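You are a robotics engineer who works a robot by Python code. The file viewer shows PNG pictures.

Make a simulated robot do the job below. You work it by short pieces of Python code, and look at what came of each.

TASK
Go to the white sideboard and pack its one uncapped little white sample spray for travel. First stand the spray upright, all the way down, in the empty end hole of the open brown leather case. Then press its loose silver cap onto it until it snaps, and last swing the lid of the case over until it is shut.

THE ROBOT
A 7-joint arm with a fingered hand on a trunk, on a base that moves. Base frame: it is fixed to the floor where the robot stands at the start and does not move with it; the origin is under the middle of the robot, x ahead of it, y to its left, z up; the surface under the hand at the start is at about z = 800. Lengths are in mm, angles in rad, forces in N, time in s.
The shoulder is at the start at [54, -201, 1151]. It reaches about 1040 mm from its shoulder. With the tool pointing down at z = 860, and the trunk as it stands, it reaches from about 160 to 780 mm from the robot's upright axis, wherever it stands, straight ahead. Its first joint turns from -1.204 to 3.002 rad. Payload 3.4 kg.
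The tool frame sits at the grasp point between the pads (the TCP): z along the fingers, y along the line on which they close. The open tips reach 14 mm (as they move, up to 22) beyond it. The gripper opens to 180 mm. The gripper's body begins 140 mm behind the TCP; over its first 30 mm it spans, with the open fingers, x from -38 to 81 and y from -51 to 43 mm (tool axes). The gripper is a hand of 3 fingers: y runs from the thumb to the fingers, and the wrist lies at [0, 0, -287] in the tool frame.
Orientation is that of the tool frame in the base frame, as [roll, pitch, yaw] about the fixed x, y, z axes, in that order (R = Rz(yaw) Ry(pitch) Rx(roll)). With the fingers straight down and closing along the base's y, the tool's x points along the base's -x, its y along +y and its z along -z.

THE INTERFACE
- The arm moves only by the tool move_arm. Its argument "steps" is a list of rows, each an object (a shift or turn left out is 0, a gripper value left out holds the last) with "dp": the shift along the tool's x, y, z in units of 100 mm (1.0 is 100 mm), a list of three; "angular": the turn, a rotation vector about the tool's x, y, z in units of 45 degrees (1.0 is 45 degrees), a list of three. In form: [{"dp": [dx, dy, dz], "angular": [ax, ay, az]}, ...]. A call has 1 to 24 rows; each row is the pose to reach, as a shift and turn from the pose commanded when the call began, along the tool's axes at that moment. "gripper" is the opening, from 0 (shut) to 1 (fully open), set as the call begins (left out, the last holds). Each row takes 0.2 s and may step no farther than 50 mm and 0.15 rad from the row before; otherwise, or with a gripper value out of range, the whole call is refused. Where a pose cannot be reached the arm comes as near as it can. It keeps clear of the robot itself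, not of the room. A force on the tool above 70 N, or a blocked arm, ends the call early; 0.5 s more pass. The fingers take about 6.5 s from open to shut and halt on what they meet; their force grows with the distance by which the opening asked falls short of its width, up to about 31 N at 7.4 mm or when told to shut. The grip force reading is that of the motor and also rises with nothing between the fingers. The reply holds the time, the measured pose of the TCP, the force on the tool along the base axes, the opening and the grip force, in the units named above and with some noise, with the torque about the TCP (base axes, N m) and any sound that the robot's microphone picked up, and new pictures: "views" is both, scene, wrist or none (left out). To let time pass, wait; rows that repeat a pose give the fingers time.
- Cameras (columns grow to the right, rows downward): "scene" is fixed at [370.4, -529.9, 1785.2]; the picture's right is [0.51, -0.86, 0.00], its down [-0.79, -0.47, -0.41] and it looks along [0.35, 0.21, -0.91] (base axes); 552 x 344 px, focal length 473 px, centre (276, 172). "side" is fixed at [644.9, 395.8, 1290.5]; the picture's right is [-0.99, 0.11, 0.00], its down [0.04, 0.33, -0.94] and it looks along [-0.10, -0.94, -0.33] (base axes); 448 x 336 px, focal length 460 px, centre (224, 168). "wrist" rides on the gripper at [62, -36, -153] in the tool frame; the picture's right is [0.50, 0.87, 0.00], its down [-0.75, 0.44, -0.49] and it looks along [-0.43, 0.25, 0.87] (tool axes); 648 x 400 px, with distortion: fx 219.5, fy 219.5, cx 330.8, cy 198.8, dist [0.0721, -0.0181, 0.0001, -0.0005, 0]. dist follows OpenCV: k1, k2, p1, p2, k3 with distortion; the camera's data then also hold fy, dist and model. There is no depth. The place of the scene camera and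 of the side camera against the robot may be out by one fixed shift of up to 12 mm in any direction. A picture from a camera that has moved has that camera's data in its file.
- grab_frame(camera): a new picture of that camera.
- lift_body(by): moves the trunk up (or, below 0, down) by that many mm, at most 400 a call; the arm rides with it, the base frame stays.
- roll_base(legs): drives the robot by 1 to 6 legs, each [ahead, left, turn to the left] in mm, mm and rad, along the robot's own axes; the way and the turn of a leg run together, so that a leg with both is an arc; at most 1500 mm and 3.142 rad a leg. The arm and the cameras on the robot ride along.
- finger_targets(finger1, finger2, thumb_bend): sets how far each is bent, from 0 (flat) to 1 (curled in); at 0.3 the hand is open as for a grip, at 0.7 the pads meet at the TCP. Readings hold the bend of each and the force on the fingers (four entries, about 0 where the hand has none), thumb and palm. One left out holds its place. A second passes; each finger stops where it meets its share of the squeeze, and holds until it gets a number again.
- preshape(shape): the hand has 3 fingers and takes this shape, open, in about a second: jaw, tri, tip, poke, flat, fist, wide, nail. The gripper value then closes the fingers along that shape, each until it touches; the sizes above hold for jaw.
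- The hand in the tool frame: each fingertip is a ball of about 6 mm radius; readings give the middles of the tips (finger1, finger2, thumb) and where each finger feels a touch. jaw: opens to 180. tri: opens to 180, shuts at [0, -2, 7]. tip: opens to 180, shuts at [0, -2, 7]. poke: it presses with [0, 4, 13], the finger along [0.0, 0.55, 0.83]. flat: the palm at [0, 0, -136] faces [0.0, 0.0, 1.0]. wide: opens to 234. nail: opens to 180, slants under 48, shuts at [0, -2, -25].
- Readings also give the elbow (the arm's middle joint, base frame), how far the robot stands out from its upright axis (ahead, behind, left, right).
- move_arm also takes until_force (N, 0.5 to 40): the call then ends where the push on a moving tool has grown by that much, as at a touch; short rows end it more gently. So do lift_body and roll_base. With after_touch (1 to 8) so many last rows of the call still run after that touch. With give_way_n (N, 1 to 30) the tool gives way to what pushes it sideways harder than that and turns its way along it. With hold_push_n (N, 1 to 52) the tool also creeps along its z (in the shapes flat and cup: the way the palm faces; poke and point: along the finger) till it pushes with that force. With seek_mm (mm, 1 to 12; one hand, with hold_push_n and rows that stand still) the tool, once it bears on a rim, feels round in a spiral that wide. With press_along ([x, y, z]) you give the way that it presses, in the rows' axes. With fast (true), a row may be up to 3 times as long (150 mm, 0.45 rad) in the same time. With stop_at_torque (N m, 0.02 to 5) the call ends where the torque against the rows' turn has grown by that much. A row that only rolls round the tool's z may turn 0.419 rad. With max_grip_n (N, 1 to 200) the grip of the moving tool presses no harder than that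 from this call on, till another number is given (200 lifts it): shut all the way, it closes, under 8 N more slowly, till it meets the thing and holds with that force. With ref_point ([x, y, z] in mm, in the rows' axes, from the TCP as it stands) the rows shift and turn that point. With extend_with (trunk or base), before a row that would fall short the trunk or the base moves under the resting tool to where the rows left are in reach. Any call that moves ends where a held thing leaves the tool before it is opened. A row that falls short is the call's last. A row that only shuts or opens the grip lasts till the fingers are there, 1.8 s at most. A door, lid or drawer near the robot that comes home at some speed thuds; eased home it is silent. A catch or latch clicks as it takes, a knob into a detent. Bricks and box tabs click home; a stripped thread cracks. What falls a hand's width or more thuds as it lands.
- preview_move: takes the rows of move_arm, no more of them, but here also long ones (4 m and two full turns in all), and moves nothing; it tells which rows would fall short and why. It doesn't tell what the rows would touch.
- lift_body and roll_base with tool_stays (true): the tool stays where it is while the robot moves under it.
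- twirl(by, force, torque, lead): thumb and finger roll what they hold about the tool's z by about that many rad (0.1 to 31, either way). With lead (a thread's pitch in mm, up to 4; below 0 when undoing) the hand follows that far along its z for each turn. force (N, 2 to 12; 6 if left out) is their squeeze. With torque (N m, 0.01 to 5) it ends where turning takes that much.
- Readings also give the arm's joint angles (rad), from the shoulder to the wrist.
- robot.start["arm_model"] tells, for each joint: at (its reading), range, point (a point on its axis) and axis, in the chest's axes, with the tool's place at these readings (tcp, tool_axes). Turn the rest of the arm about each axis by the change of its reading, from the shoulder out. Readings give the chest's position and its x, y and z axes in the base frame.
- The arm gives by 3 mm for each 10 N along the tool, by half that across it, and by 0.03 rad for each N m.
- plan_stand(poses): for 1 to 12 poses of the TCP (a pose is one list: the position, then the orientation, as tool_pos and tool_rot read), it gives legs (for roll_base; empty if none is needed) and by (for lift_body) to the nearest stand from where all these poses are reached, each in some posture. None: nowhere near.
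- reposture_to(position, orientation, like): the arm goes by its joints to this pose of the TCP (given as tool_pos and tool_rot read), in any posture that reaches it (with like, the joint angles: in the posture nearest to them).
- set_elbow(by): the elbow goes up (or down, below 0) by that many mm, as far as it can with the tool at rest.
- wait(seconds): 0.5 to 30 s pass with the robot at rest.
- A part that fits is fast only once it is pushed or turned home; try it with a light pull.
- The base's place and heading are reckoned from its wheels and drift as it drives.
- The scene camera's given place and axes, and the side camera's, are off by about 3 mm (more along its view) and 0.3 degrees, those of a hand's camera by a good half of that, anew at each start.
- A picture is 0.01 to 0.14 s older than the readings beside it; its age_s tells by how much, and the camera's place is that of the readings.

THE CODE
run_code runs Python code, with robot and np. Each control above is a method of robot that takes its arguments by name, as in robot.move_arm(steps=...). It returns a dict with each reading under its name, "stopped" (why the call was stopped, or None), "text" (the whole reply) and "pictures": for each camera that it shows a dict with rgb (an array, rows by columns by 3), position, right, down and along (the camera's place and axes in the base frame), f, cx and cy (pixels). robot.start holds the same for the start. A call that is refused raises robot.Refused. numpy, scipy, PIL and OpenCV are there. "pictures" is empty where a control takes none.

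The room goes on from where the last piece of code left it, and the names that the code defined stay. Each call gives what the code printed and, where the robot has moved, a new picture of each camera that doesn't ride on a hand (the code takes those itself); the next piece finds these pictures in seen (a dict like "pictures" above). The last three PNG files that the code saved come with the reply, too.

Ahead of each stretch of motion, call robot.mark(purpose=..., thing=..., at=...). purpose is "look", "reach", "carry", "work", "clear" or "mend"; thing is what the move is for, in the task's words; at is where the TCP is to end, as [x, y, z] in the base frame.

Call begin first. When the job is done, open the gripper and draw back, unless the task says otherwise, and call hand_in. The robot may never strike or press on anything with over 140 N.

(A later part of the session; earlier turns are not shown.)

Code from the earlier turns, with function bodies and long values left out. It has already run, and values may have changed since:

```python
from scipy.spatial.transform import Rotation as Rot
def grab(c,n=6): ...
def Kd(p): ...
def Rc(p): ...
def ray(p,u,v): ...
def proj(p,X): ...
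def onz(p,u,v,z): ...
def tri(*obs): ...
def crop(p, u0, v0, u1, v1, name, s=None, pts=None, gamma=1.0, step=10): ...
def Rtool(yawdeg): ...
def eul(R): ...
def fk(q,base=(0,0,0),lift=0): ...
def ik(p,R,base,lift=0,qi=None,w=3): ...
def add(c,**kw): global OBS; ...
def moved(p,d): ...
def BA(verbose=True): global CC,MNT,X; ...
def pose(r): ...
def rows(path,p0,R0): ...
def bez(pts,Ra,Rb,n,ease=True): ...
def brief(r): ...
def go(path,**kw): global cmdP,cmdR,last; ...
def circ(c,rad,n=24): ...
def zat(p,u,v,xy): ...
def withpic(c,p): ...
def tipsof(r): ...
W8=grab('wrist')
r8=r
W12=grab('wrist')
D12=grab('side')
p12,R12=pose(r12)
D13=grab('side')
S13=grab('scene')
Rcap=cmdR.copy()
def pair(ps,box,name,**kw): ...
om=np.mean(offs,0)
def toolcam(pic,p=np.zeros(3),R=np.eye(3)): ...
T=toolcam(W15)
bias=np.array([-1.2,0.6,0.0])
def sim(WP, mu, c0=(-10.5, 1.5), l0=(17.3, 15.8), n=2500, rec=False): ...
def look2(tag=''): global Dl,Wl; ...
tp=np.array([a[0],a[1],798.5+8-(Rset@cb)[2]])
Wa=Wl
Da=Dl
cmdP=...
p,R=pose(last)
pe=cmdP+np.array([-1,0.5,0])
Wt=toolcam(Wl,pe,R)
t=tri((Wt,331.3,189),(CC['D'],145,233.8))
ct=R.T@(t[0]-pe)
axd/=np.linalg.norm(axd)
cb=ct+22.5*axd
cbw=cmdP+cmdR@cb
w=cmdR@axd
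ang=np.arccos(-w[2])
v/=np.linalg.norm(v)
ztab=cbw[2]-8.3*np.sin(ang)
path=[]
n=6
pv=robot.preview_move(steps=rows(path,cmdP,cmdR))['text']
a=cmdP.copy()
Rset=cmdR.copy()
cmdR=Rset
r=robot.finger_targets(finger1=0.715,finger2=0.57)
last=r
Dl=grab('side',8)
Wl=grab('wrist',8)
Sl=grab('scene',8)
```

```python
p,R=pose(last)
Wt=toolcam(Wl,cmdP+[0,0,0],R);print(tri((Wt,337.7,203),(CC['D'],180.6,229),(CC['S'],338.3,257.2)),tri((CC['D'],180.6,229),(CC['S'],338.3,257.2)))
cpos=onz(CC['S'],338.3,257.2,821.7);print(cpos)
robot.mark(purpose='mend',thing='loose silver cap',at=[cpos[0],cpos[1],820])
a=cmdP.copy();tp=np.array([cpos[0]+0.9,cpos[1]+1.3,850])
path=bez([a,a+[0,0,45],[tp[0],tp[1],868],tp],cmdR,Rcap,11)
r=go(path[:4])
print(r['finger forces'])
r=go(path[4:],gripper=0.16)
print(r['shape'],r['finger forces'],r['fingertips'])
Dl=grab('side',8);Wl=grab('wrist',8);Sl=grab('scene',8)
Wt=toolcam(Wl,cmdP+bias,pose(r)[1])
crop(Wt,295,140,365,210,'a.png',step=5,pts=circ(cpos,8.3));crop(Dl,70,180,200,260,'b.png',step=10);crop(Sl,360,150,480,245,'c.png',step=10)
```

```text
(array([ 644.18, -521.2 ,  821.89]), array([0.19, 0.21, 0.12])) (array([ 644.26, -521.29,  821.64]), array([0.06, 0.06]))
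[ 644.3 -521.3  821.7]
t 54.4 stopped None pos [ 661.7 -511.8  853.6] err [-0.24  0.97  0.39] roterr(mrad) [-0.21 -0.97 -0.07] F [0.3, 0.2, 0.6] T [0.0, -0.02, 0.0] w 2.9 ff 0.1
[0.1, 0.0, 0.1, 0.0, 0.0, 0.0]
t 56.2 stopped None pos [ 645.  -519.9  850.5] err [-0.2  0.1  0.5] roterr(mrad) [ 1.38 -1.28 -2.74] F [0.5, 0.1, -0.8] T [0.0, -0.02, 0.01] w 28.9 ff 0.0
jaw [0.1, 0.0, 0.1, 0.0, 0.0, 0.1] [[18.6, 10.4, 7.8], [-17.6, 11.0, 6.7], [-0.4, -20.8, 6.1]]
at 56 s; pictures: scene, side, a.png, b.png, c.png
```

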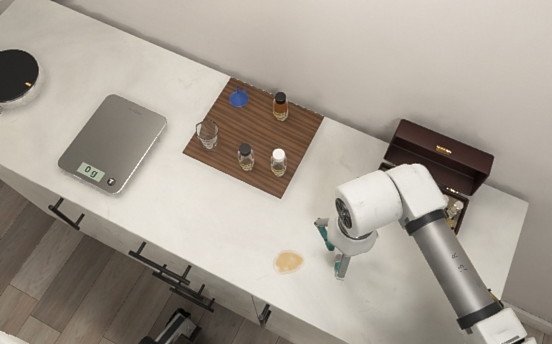

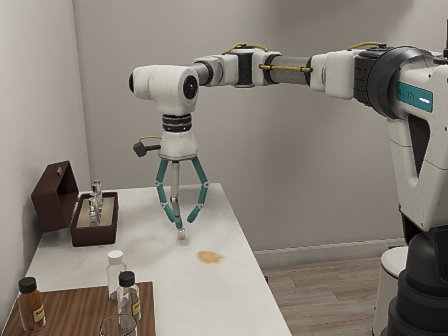

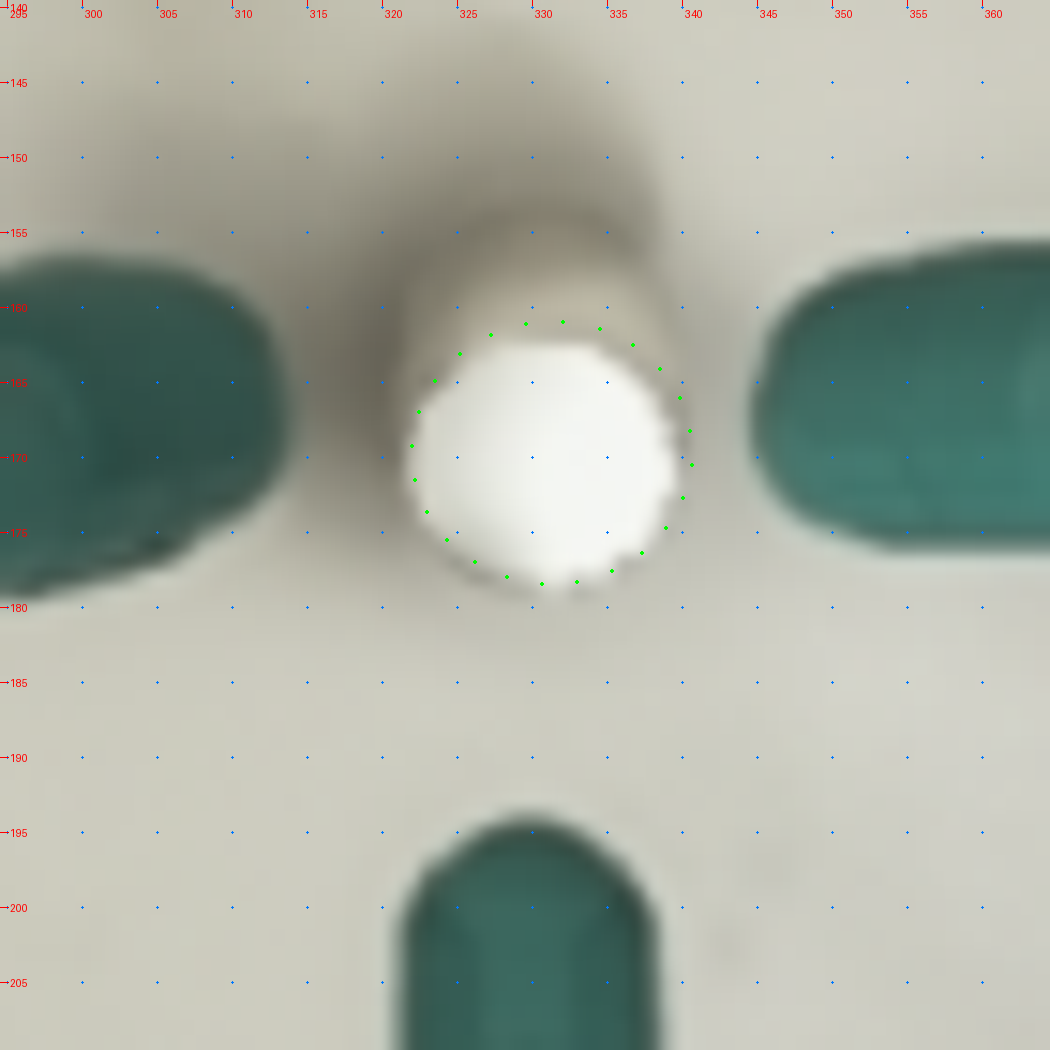

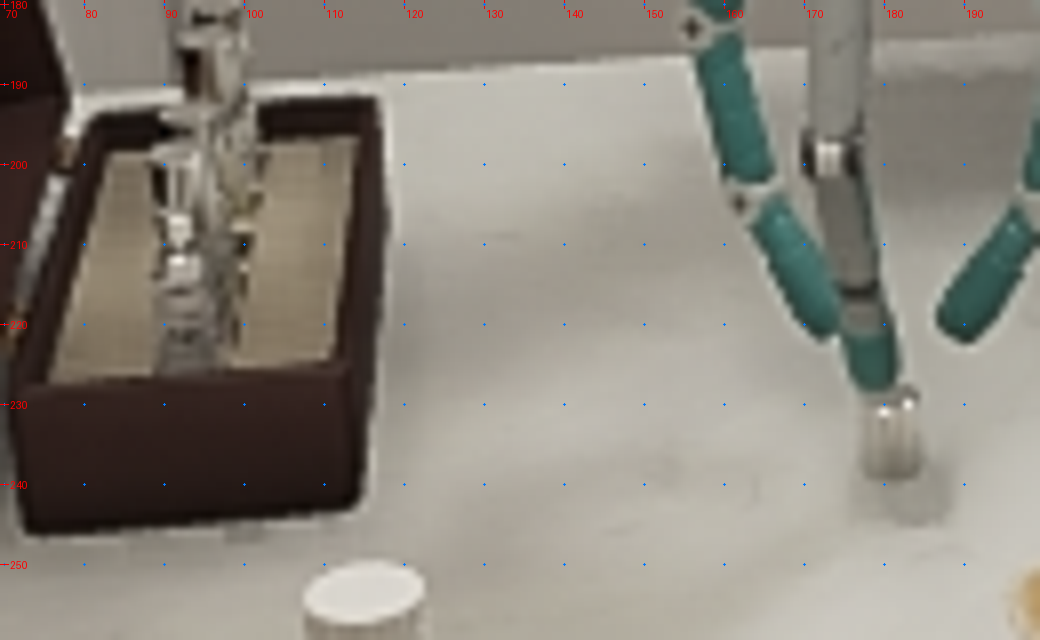

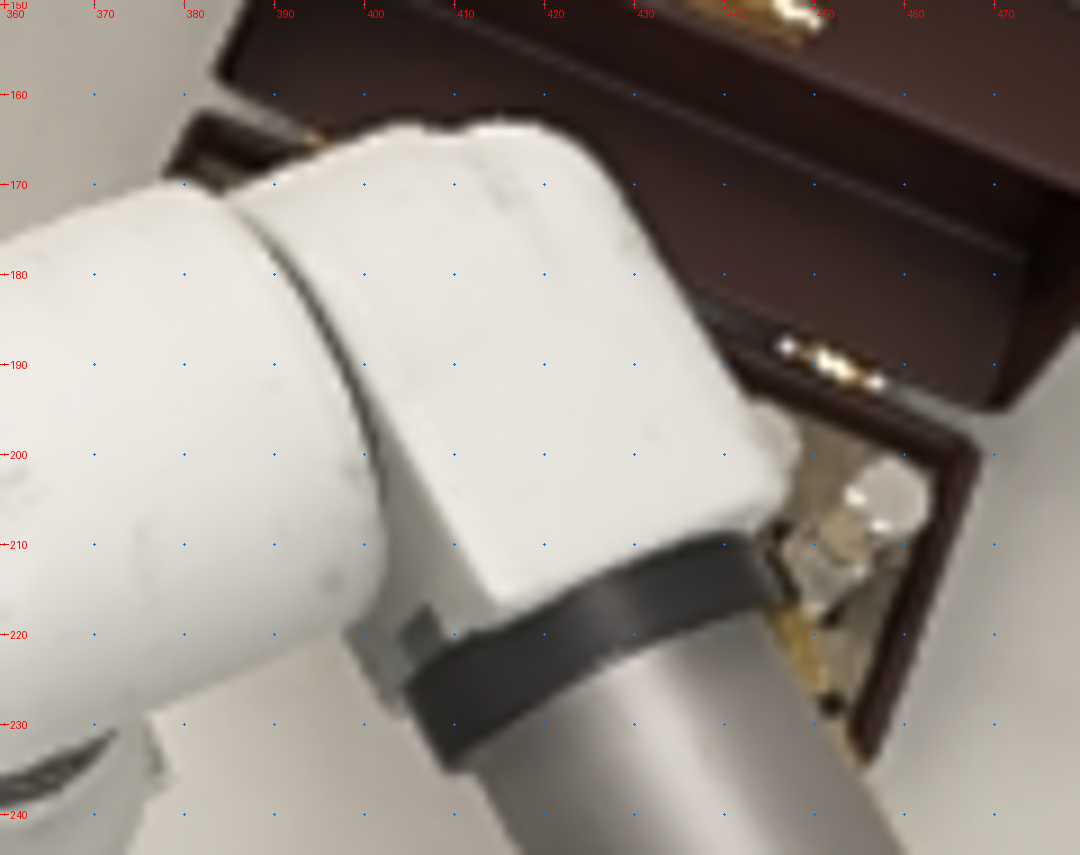

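```python
c_t=onz(T,330.5,170.5,850.2-821.7);d=Rcap@(c_t-[-1.2,0.8,c_t[2]]);print(c_t,d)
robot.mark(purpose='reach',thing='loose silver cap',at=[cpos[0],cpos[1],818.5])
a=cmdP.copy();tp=np.array([a[0]+d[0],a[1]+d[1],818.3])
r=go(bez([a,[tp[0],tp[1],838],tp],cmdR,cmdR,5),gripper=0.135)
Wa=grab('wrist',6)
crop(Wa,295,150,365,220,'a.png',step=5)
print(proj(T,[-1.2,0.8,-3.2]))
print('first try: nozzle in tool at W12',onz(T,328.7,157.7,919-880.3),'shoulder at W13',onz(T,331,164.8,904.5-862),'W8',onz(toolcam(W8,np.array([834.45,-529.97,915.5])+bias,pose(r8)[1]),329.7,166.3,880.3),'W12',onz(toolcam(W12,np.array([827,-534,919])+bias,R12),328.7,157.7,880.3))
```

```text
[-0.34  1.57 28.5 ] [ 0.71 -0.91 -0.  ]
t 57.7 stopped None pos [ 645.7 -520.1  817.4] err [-0.21  0.81 -0.9 ] roterr(mrad) [ 1.57 -0.29 -2.74] F [0.1, -0.1, 0.1] T [0.02, -0.01, 0.03] w 22.5 ff 0.1
[329.25 186.75]
first try: nozzle in tool at W12 [ 6.05 -3.97 38.7 ] shoulder at W13 [-0.04  2.01 42.5 ] W8 [ 833.78 -530.85  880.3 ] W12 [ 832.44 -530.63  880.3 ]
at 58 s; pictures: scene, side, a.png
```

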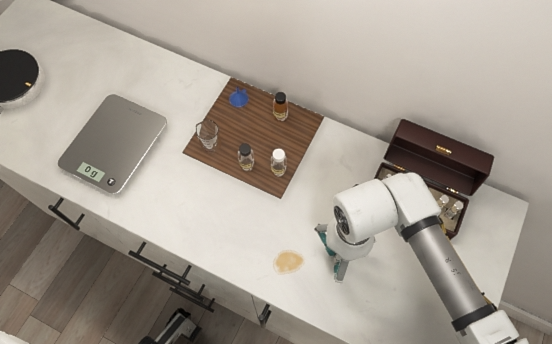

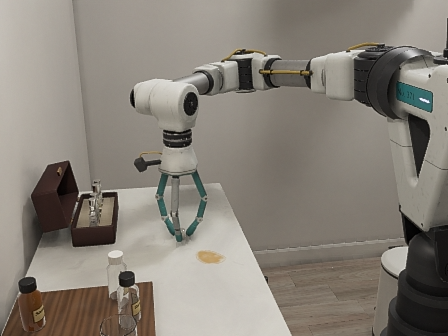

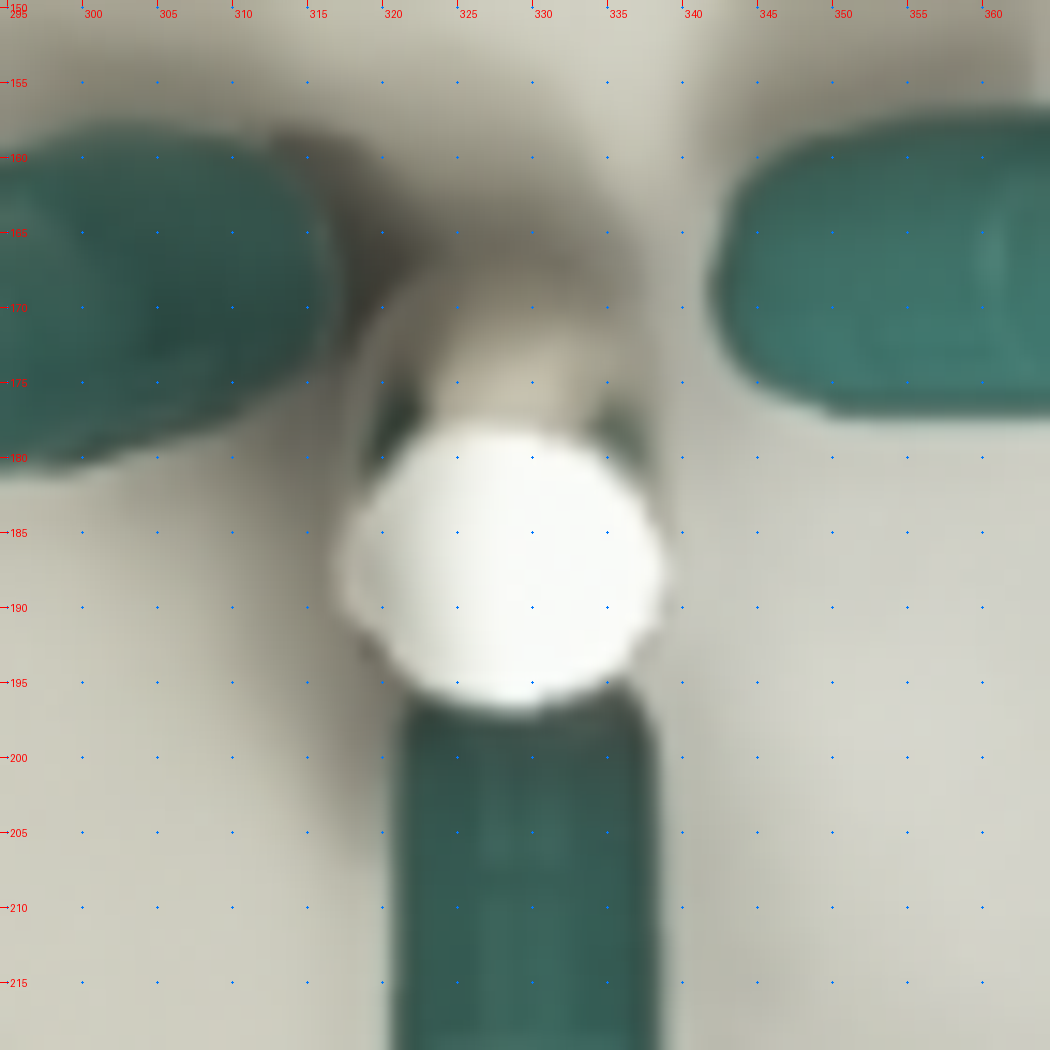

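```python
tp=cmdP+[-0.6,0.9,0]
r=go([(tp,cmdR)]*3,gripper=0,max_grip_n=7.5)
print(r['finger forces'],r['fingertips'],r.get('touch'))
Wa=grab('wrist',6)
if min(r['finger forces'][0],r['finger forces'][1],r['finger forces'][4])>3 and r['width']>12:
    robot.mark(purpose='carry',thing='loose silver cap',at=[834,-531,903])
    a=cmdP.copy()
    r=go(bez([a,a+[0,0,100],[700,-525,955],[800,-532,965],[827,-533,912]],cmdR,cmdR,14))
    print(r['finger forces'],r['fingertips'],r.get('touch'))
W20=grab('wrist',10);D20=grab('side',10);S20=grab('scene',10);r20=r;P20=cmdP.copy()
pair([Wa,W20],(300,140,360,205),'a.png',s=15,step=5,gamma=.8)
crop(withpic('D',D20),75,180,115,228,'b.png',step=5)
crop(withpic('S',S20),372,155,412,195,'c.png',step=5)
```

```text
t 58.8 stopped None pos [ 645.8 -519.6  820. ] err [0.49 0.41 1.7 ] roterr(mrad) [ 1.57 -0.29 -2.74] F [-1.1, -0.4, -0.4] T [-0.05, 0.03, -0.03] w 13.4 ff 7.1
[6.9, 6.9, 0.0, 0.1, 7.2, 0.0] [[10.7, 6.8, 7.0], [-11.4, 6.9, 7.3], [0.4, -11.3, 7.4]] [[7.9, 5.3, 6.7], [-7.2, 4.4, 6.1], [0.0, -7.2, 7.4]]
t 62.2 stopped None pos [ 825.3 -530.9  912.6] err [-1.7  2.1  0.6] roterr(mrad) [ 1.57 -0.29 -2.74] F [0.3, 0.3, -0.6] T [0.01, -0.01, 0.01] w 13.5 ff 7.9
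[7.4, 7.4, 0.1, 0.0, 7.1, 0.0] [[10.7, 6.8, 7.0], [-11.8, 7.1, 7.2], [0.4, -11.3, 7.4]] [[7.4, 4.7, 7.2], [-7.8, 4.8, 7.2], [0.5, -6.9, 7.0]]
at 62 s; pictures: scene, side, a.png, b.png, c.png
```

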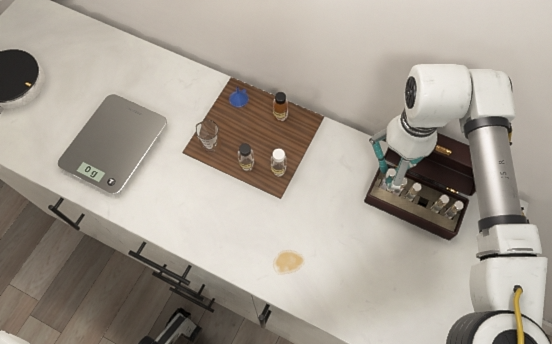

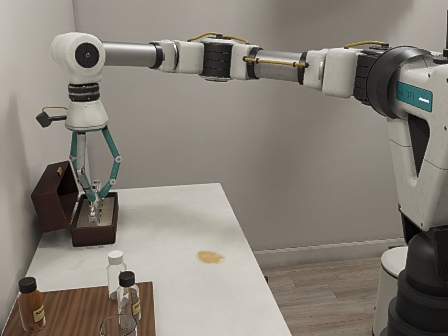

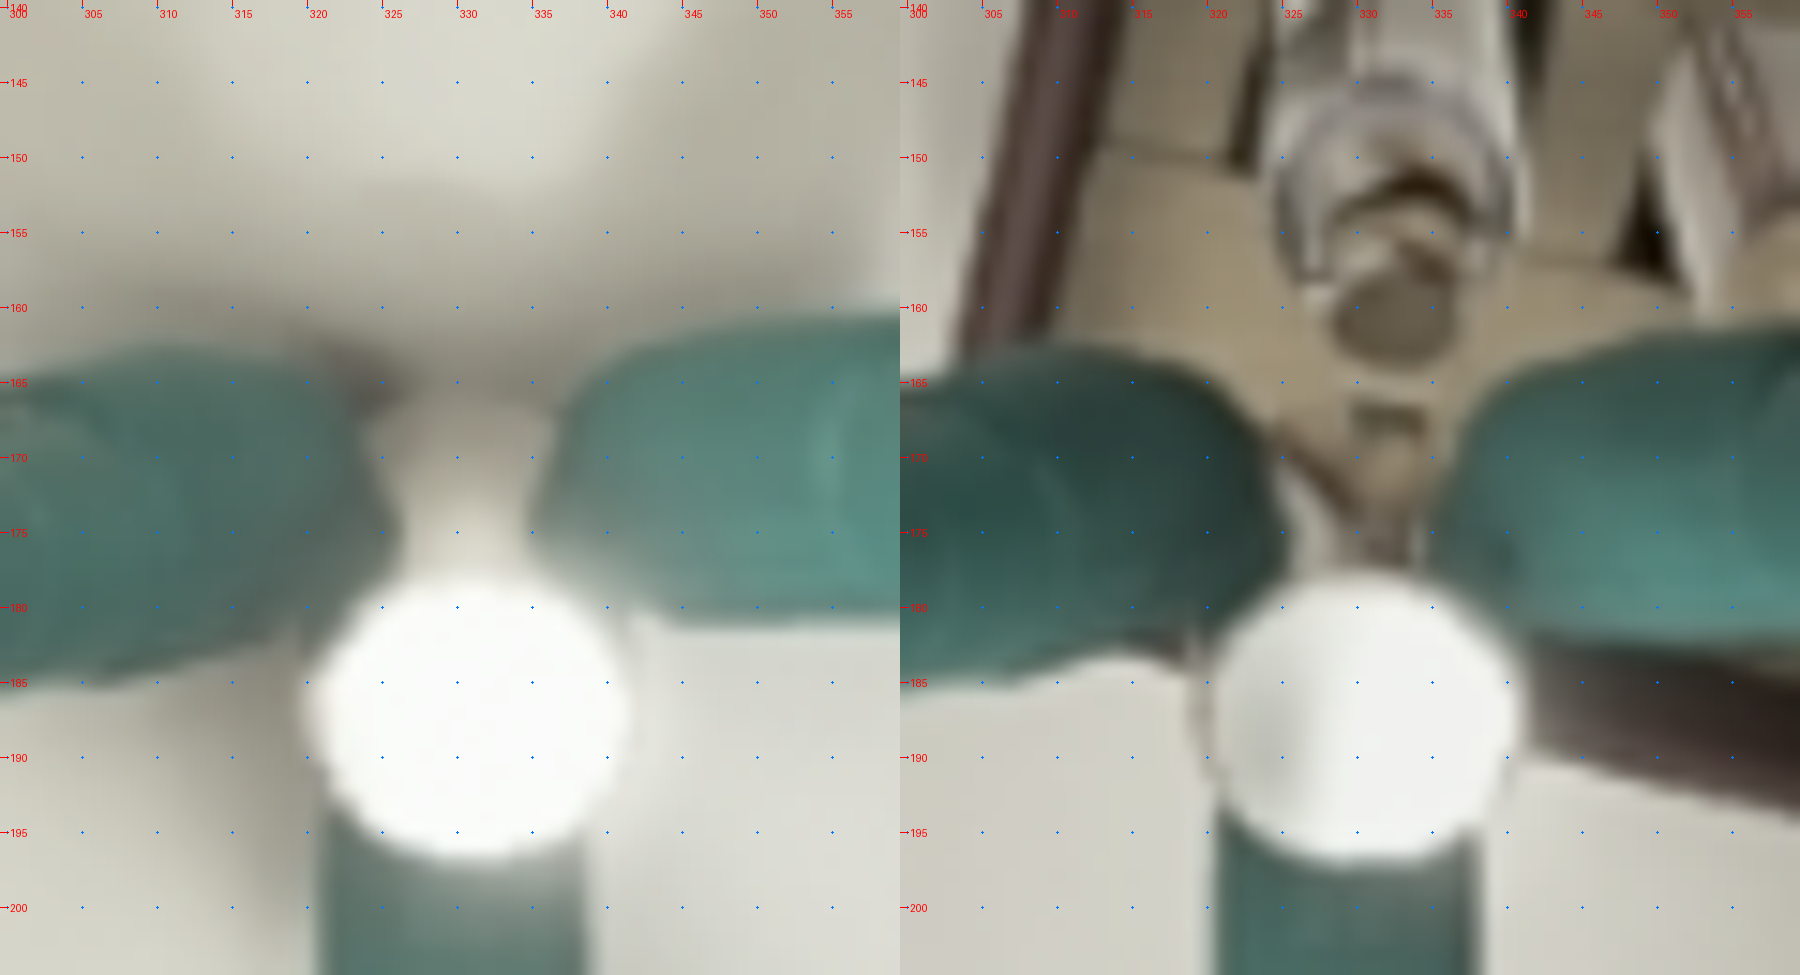

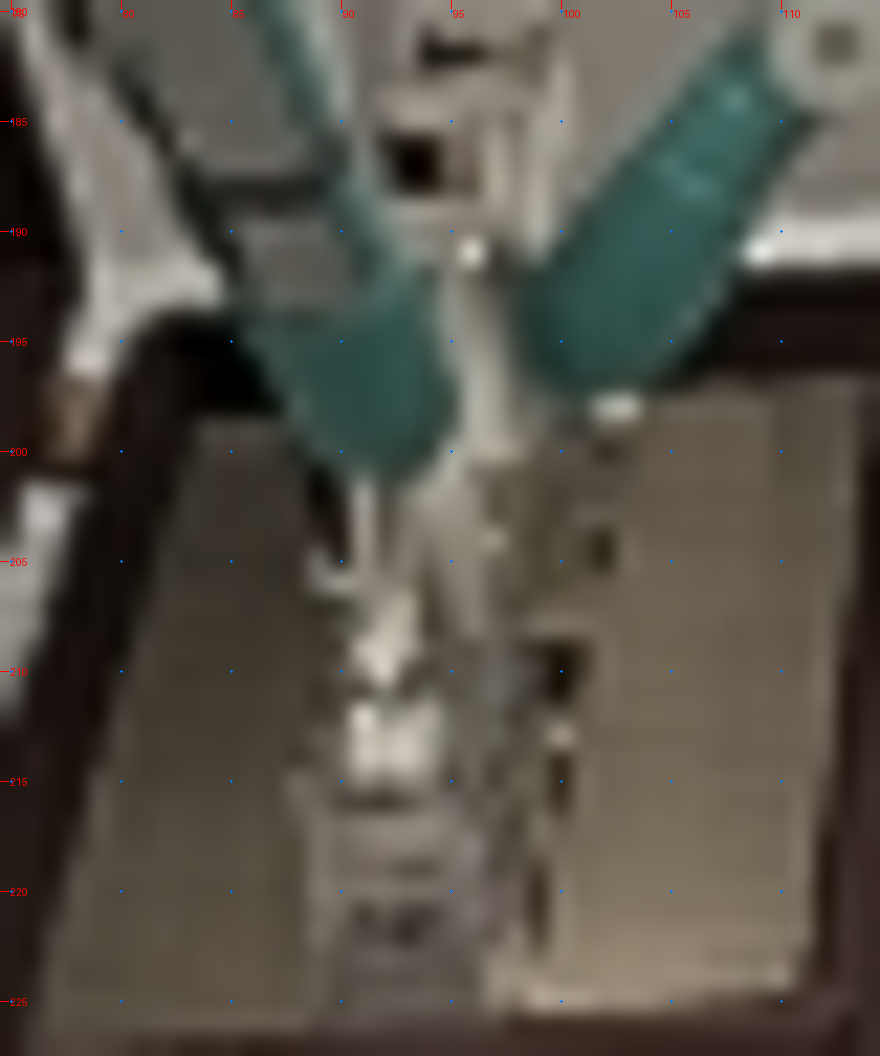

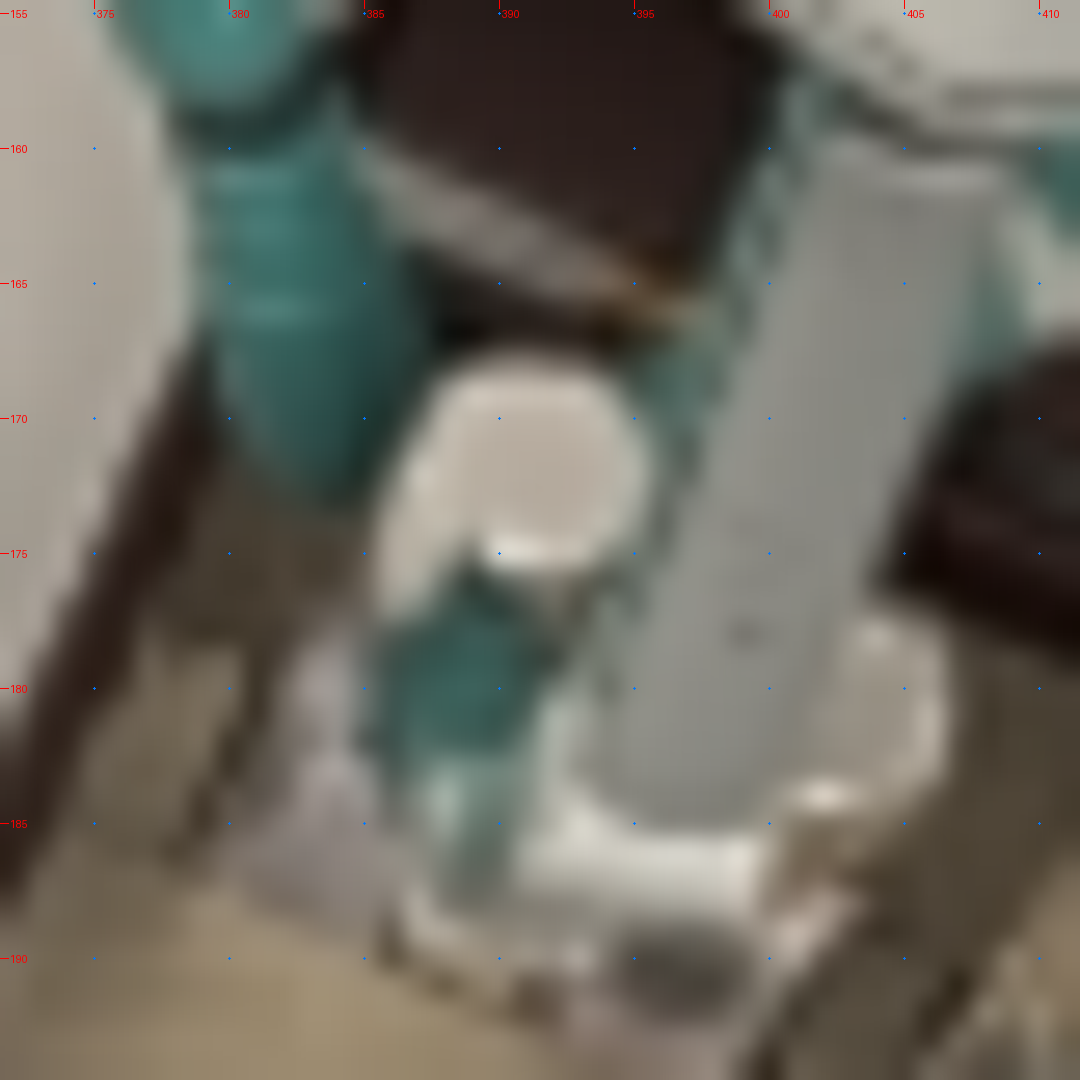

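```python
R20=pose(r20)[1];pe=P20+bias
Wt=toolcam(W20,pe,R20)
print('cam pos read',W20['position'],'model',pe+R20@om[:3])
print('cap top WS',tri((Wt,330.1,187.2),(CC['S'],391.3,171.8)),'WD',tri((Wt,330.1,187.2),(CC['D'],95,189.5)),'byz',onz(Wt,330.1,187.2,pe[2]+3.2))
print('noz WS',tri((Wt,332.5,160.7),(CC['S'],389.3,173.2)),'WD',tri((Wt,332.5,160.7),(CC['D'],91.7,206.7)),'byz',onz(Wt,332.5,160.7,880))
ctw=onz(Wt,330.1,187.2,pe[2]+3.2);nz=onz(Wt,332.5,160.7,880)
pts=np.vstack([circ(ctw,8.3),circ(ctw-[0,0,22.5],8.3),circ(nz,3.7),circ(nz-[0,0,9],5.2),circ(nz-[0,0,18],8.3)])
crop(Wt,305,138,355,202,'a.png',step=5,pts=pts)
crop(withpic('D',D20),75,180,115,228,'b.png',step=5,pts=pts)
crop(withpic('D',D12),75,180,115,228,'c.png',step=5,pts=pts[48:])
```

```text
cam pos read [ 893.4 -508.6 1065.7] model [ 893.47 -508.85 1064.75]
cap top WS (array([ 825.53, -533.21,  917.78]), array([0.07, 0.07])) WD (array([ 823.92, -533.91,  917.75]), array([1.54, 1.54])) byz [ 824.32 -533.71  915.2 ]
noz WS (array([ 835.86, -531.4 ,  888.15]), array([0.45, 0.45])) WD (array([ 832.97, -533.  ,  879.51]), array([0.06, 0.06])) byz [ 833.19 -532.91  880.  ]
at 62 s; pictures: a.png, b.png, c.png
```

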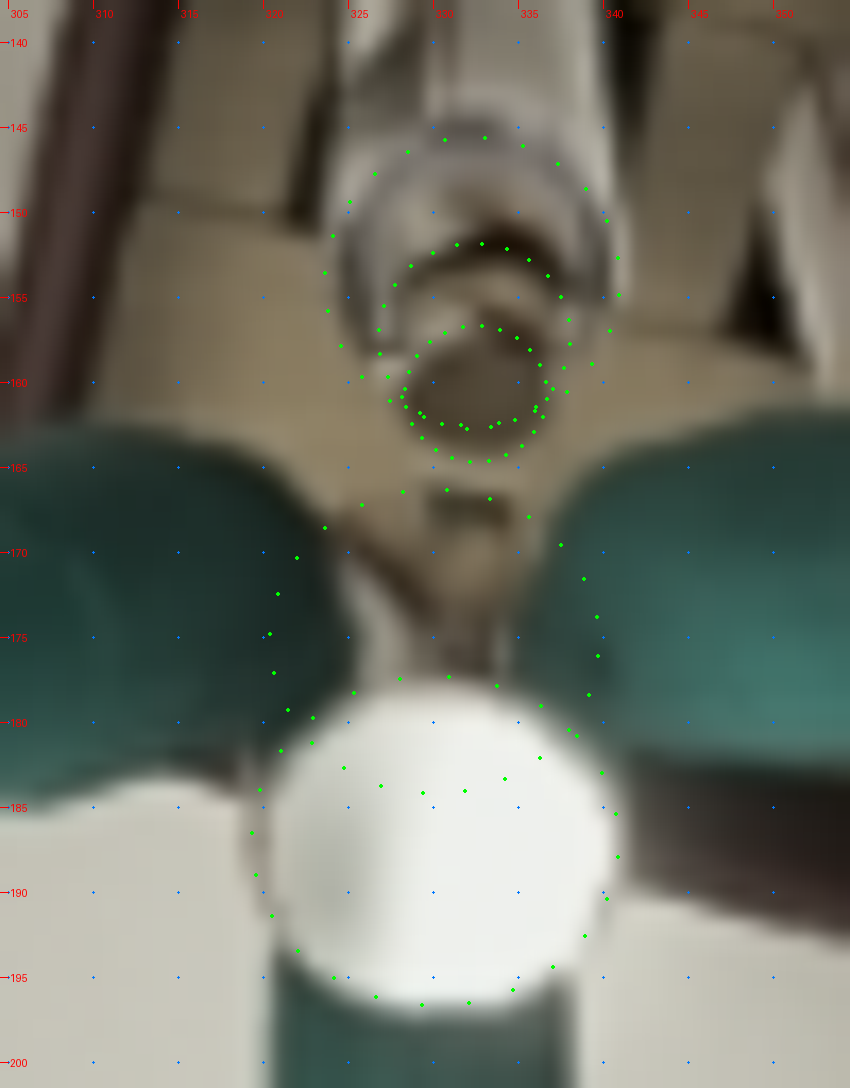

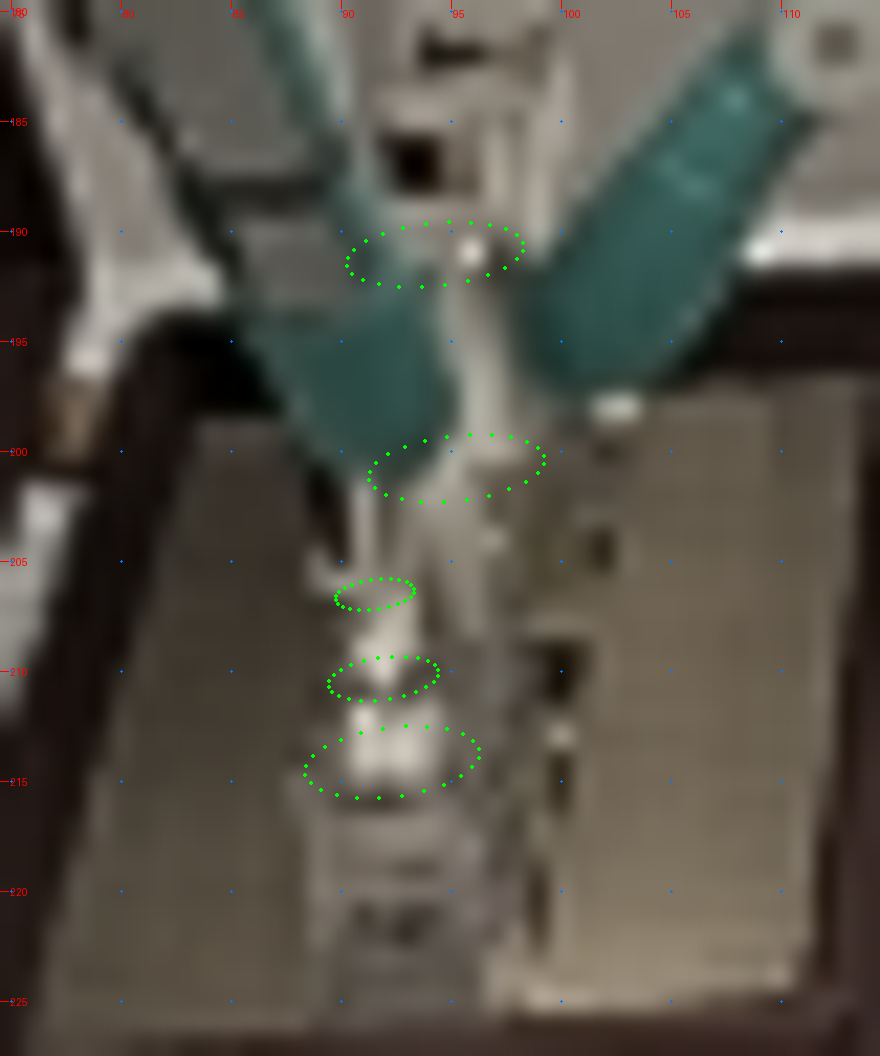

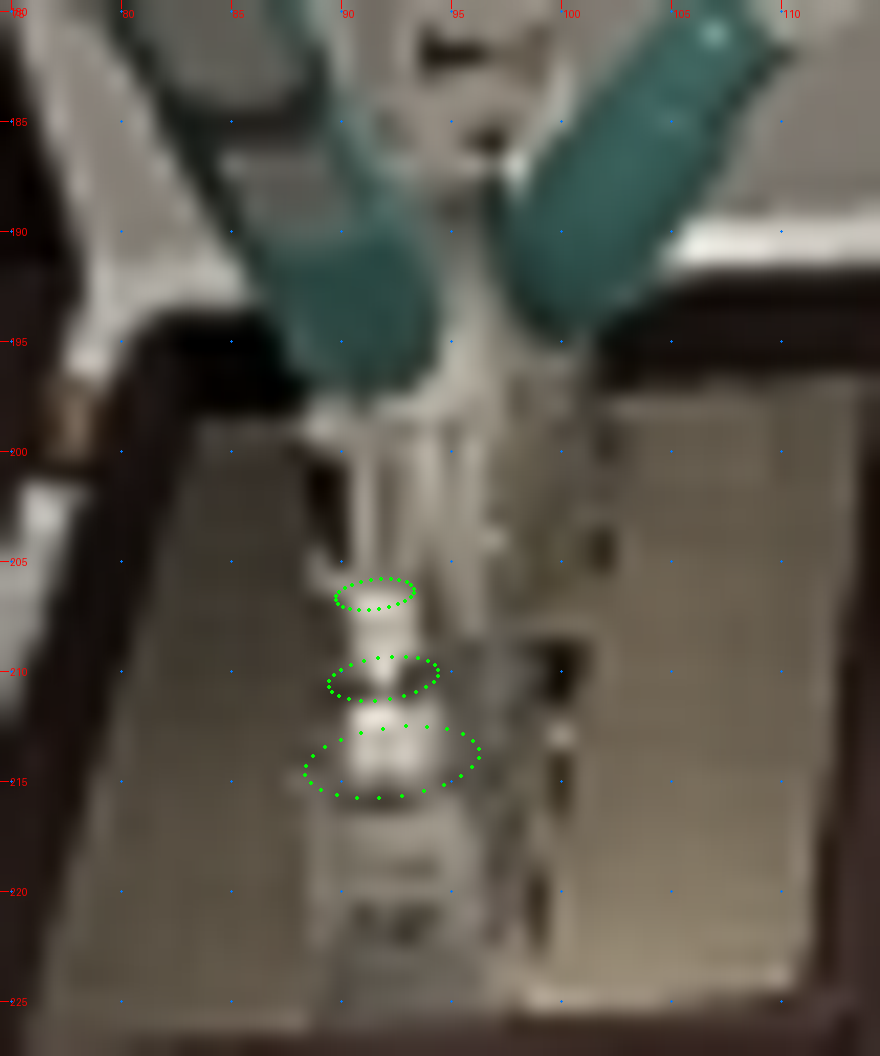

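```python
a=cmdP.copy();d=np.array([8.1,0.3,0]);tp=a+d+[0,0,-12.5]
r=go(bez([a,a+d+[0,0,-3],tp],cmdR,cmdR,4))
W21=grab('wrist',10);D21=grab('side',10);S21=grab('scene',10);r21=r
ctt=onz(T,330.1,187.2,-5.5);print(ctt)
zs=cmdP[2]
crop(dict(T,rgb=W21['rgb']),305,140,355,202,'a.png',step=5,gamma=.8,pts=np.vstack([circ(ctt,8.2),circ([ctt[0],ctt[1],zs-861],8.3),circ([ctt[0],ctt[1],zs-870],5.2)]))
pair([D13,D21],(77,185,107,228),'b.png',s=24,step=5)
pair([S13,S21],(372,155,412,195),'c.png',s=20,step=5)
```

```text
t 63.6 stopped None pos [ 834.  -530.6  900.1] err [-1.1  2.1  0.6] roterr(mrad) [ 1.57 -0.29 -2.74] F [-0.7, -0.3, 0.4] T [-0.01, -0.01, 0.01] w 13.4 ff 8.2
[-0.22  0.98 -5.5 ]
at 64 s; pictures: scene, side, a.png, b.png, c.png
```

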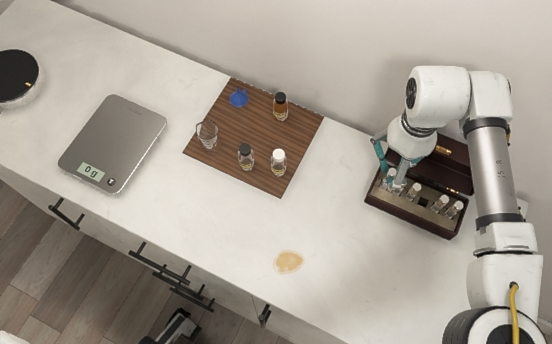

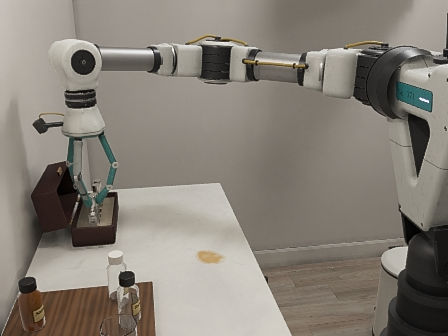

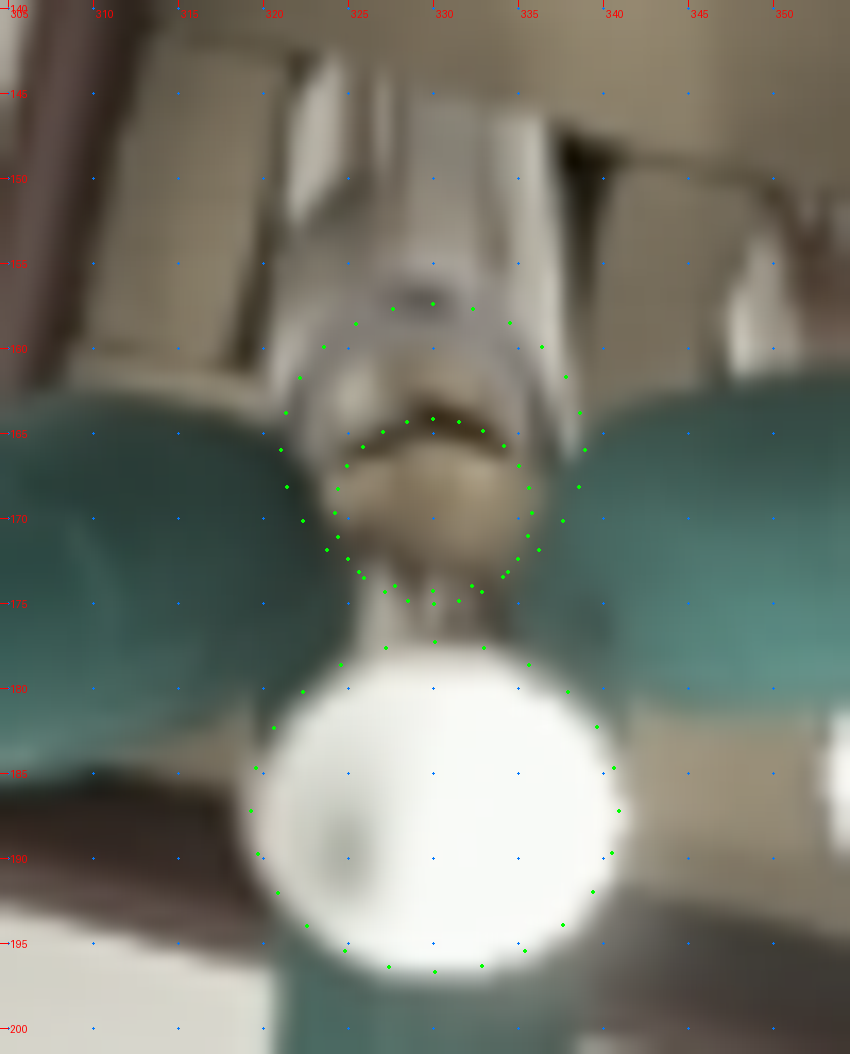

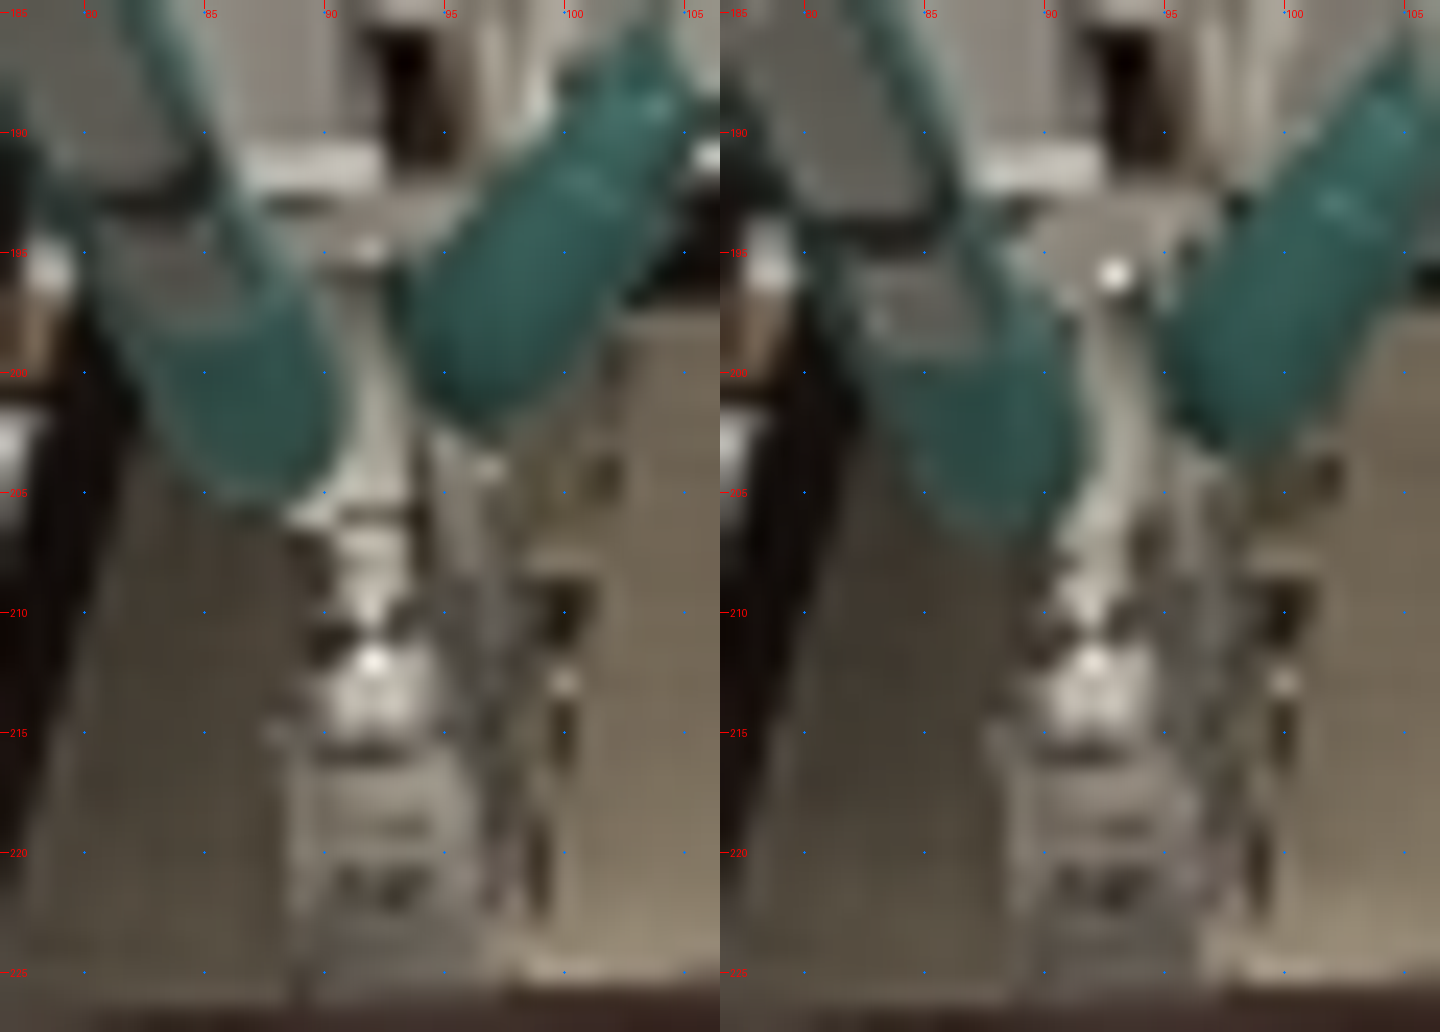

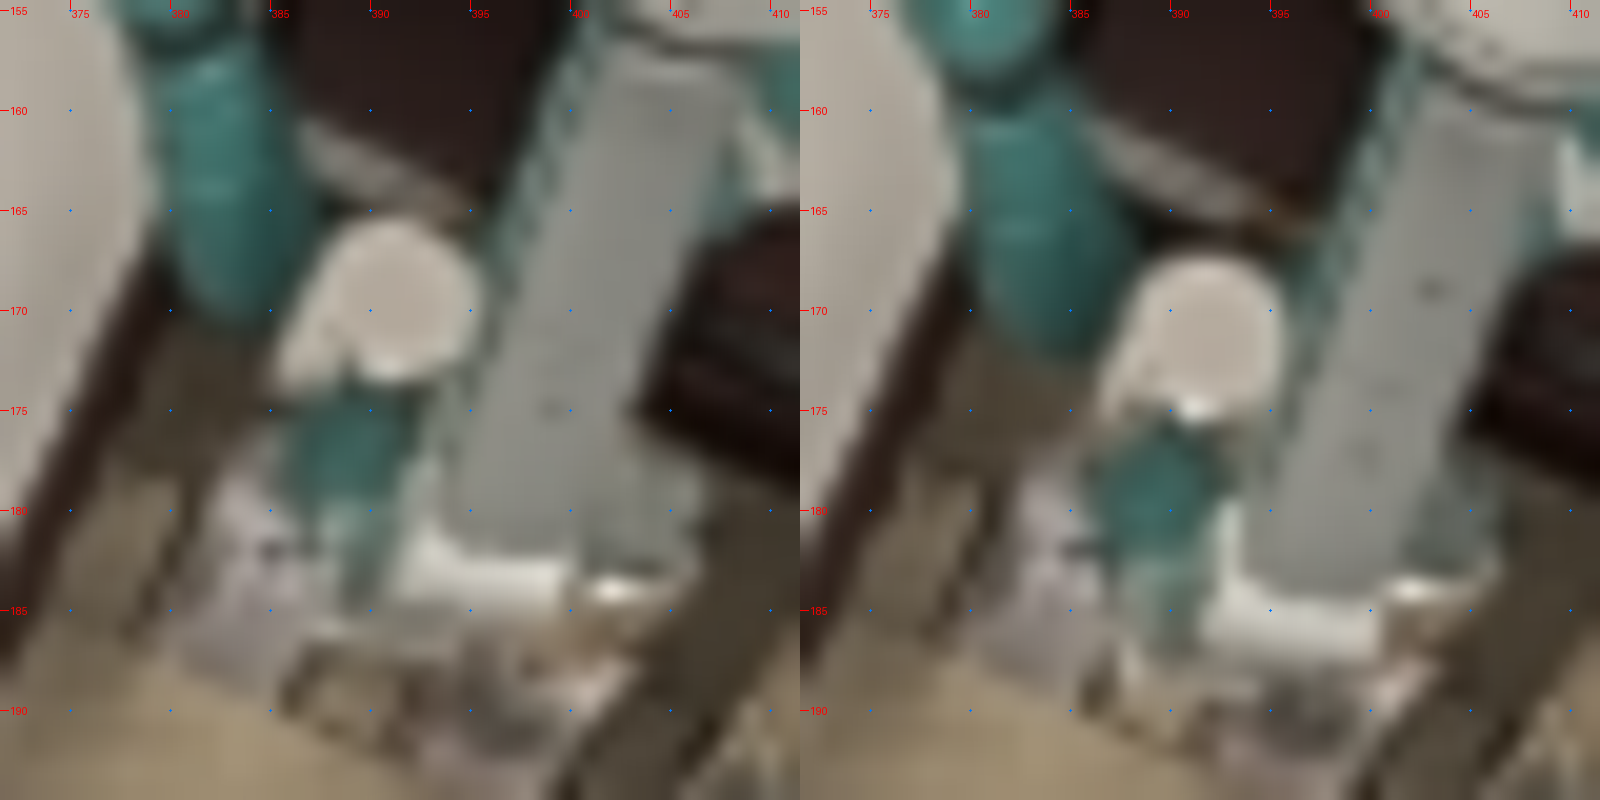

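```python
robot.mark(purpose='work',thing='loose silver cap',at=[834,-531,881])
a=cmdP+[0.3,0.4,0];capA=a.copy()
r=go([(a-[0,0,d],Rcap) for d in (1,2.5,4,6,8,10,11.5,13,14.5,16,17,18,19,20,21)],until_force=2.5)
cmdR=Rcap.copy();cmdP=np.array([a[0],a[1],cmdP[2]])
print(r['text'])
def look3():
    global Wl,Dl,Sl
    Wp,Dp,Sp=Wl,Dl,Sl
    Wl=grab('wrist',8);Dl=grab('side',8);Sl=grab('scene',8)
    pair([Wp,Wl],(305,140,385,215),'a.png',s=11,step=5,gamma=.8)
    pair([Dp,Dl],(77,185,107,228),'b.png',s=24,step=5)
    pair([Sp,Sl],(372,155,412,195),'c.png',s=20,step=5)
Wl,Dl,Sl=W21,D21,S21
look3()
```

```text
t 66.1 stopped stopped in row 10: the force on the tool changed by as much as was asked; the commanded pose now lies on the row's line, as far along as the tool got pos [ 835.9 -532.2  887.7] err [0. 0. 0.] roterr(mrad) [0. 0. 0.] F [0.0, 0.2, 1.3] T [0.0, -0.03, 0.03] w 13.4 ff 7.5
time: 66.1
tool_pos: [835.9, -532.2, 887.7]
tool_rot: [-3.14, 0.0, -0.186]
force: [0.0, 0.2, 1.3]
ft_torque: [0.0, -0.03, 0.03]
width: 13.4
finger_force: 7.5
shape: jaw
bend: [0.67, 0.67, 0.67]
finger forces: [7.6, 7.2, 0.0, 0.1, 7.0, 0.0]
fingertips: [[10.7, 6.8, 7.0], [-10.8, 6.6, 7.2], [0.4, -11.3, 7.4]]
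touch: [[6.9, 5.9, 8.0], [-8.2, 4.2, 6.6], [0.3, -7.4, 7.4]]
joint angles: [1.698, 0.677, -1.517, 1.196, -1.587, 1.63, -0.859]
elbow: [538.3, -734.2, 1156.6]
joints allow a turn about the tool's z of: [3.84, -2.094]
trunk travel left (down, up): [-259.0, 283.0]
robot x, y, heading: [160.1, -316.6, 0.007]
stands out: [763.0, 280.0, 265.0, 494.0]
chest position: [202.6, -323.5, 1153.7]
chest axes: [[0.9931, 0.0074, -0.1168], [-0.0069, 1.0, 0.0042], [0.1168, -0.0034, 0.9932]]
stopped in row 10: the force on the tool changed by as much as was asked; the commanded pose now lies on the row's line, as far along as the tool got
at 66 s; pictures: scene, side, a.png, b.png, c.png
```

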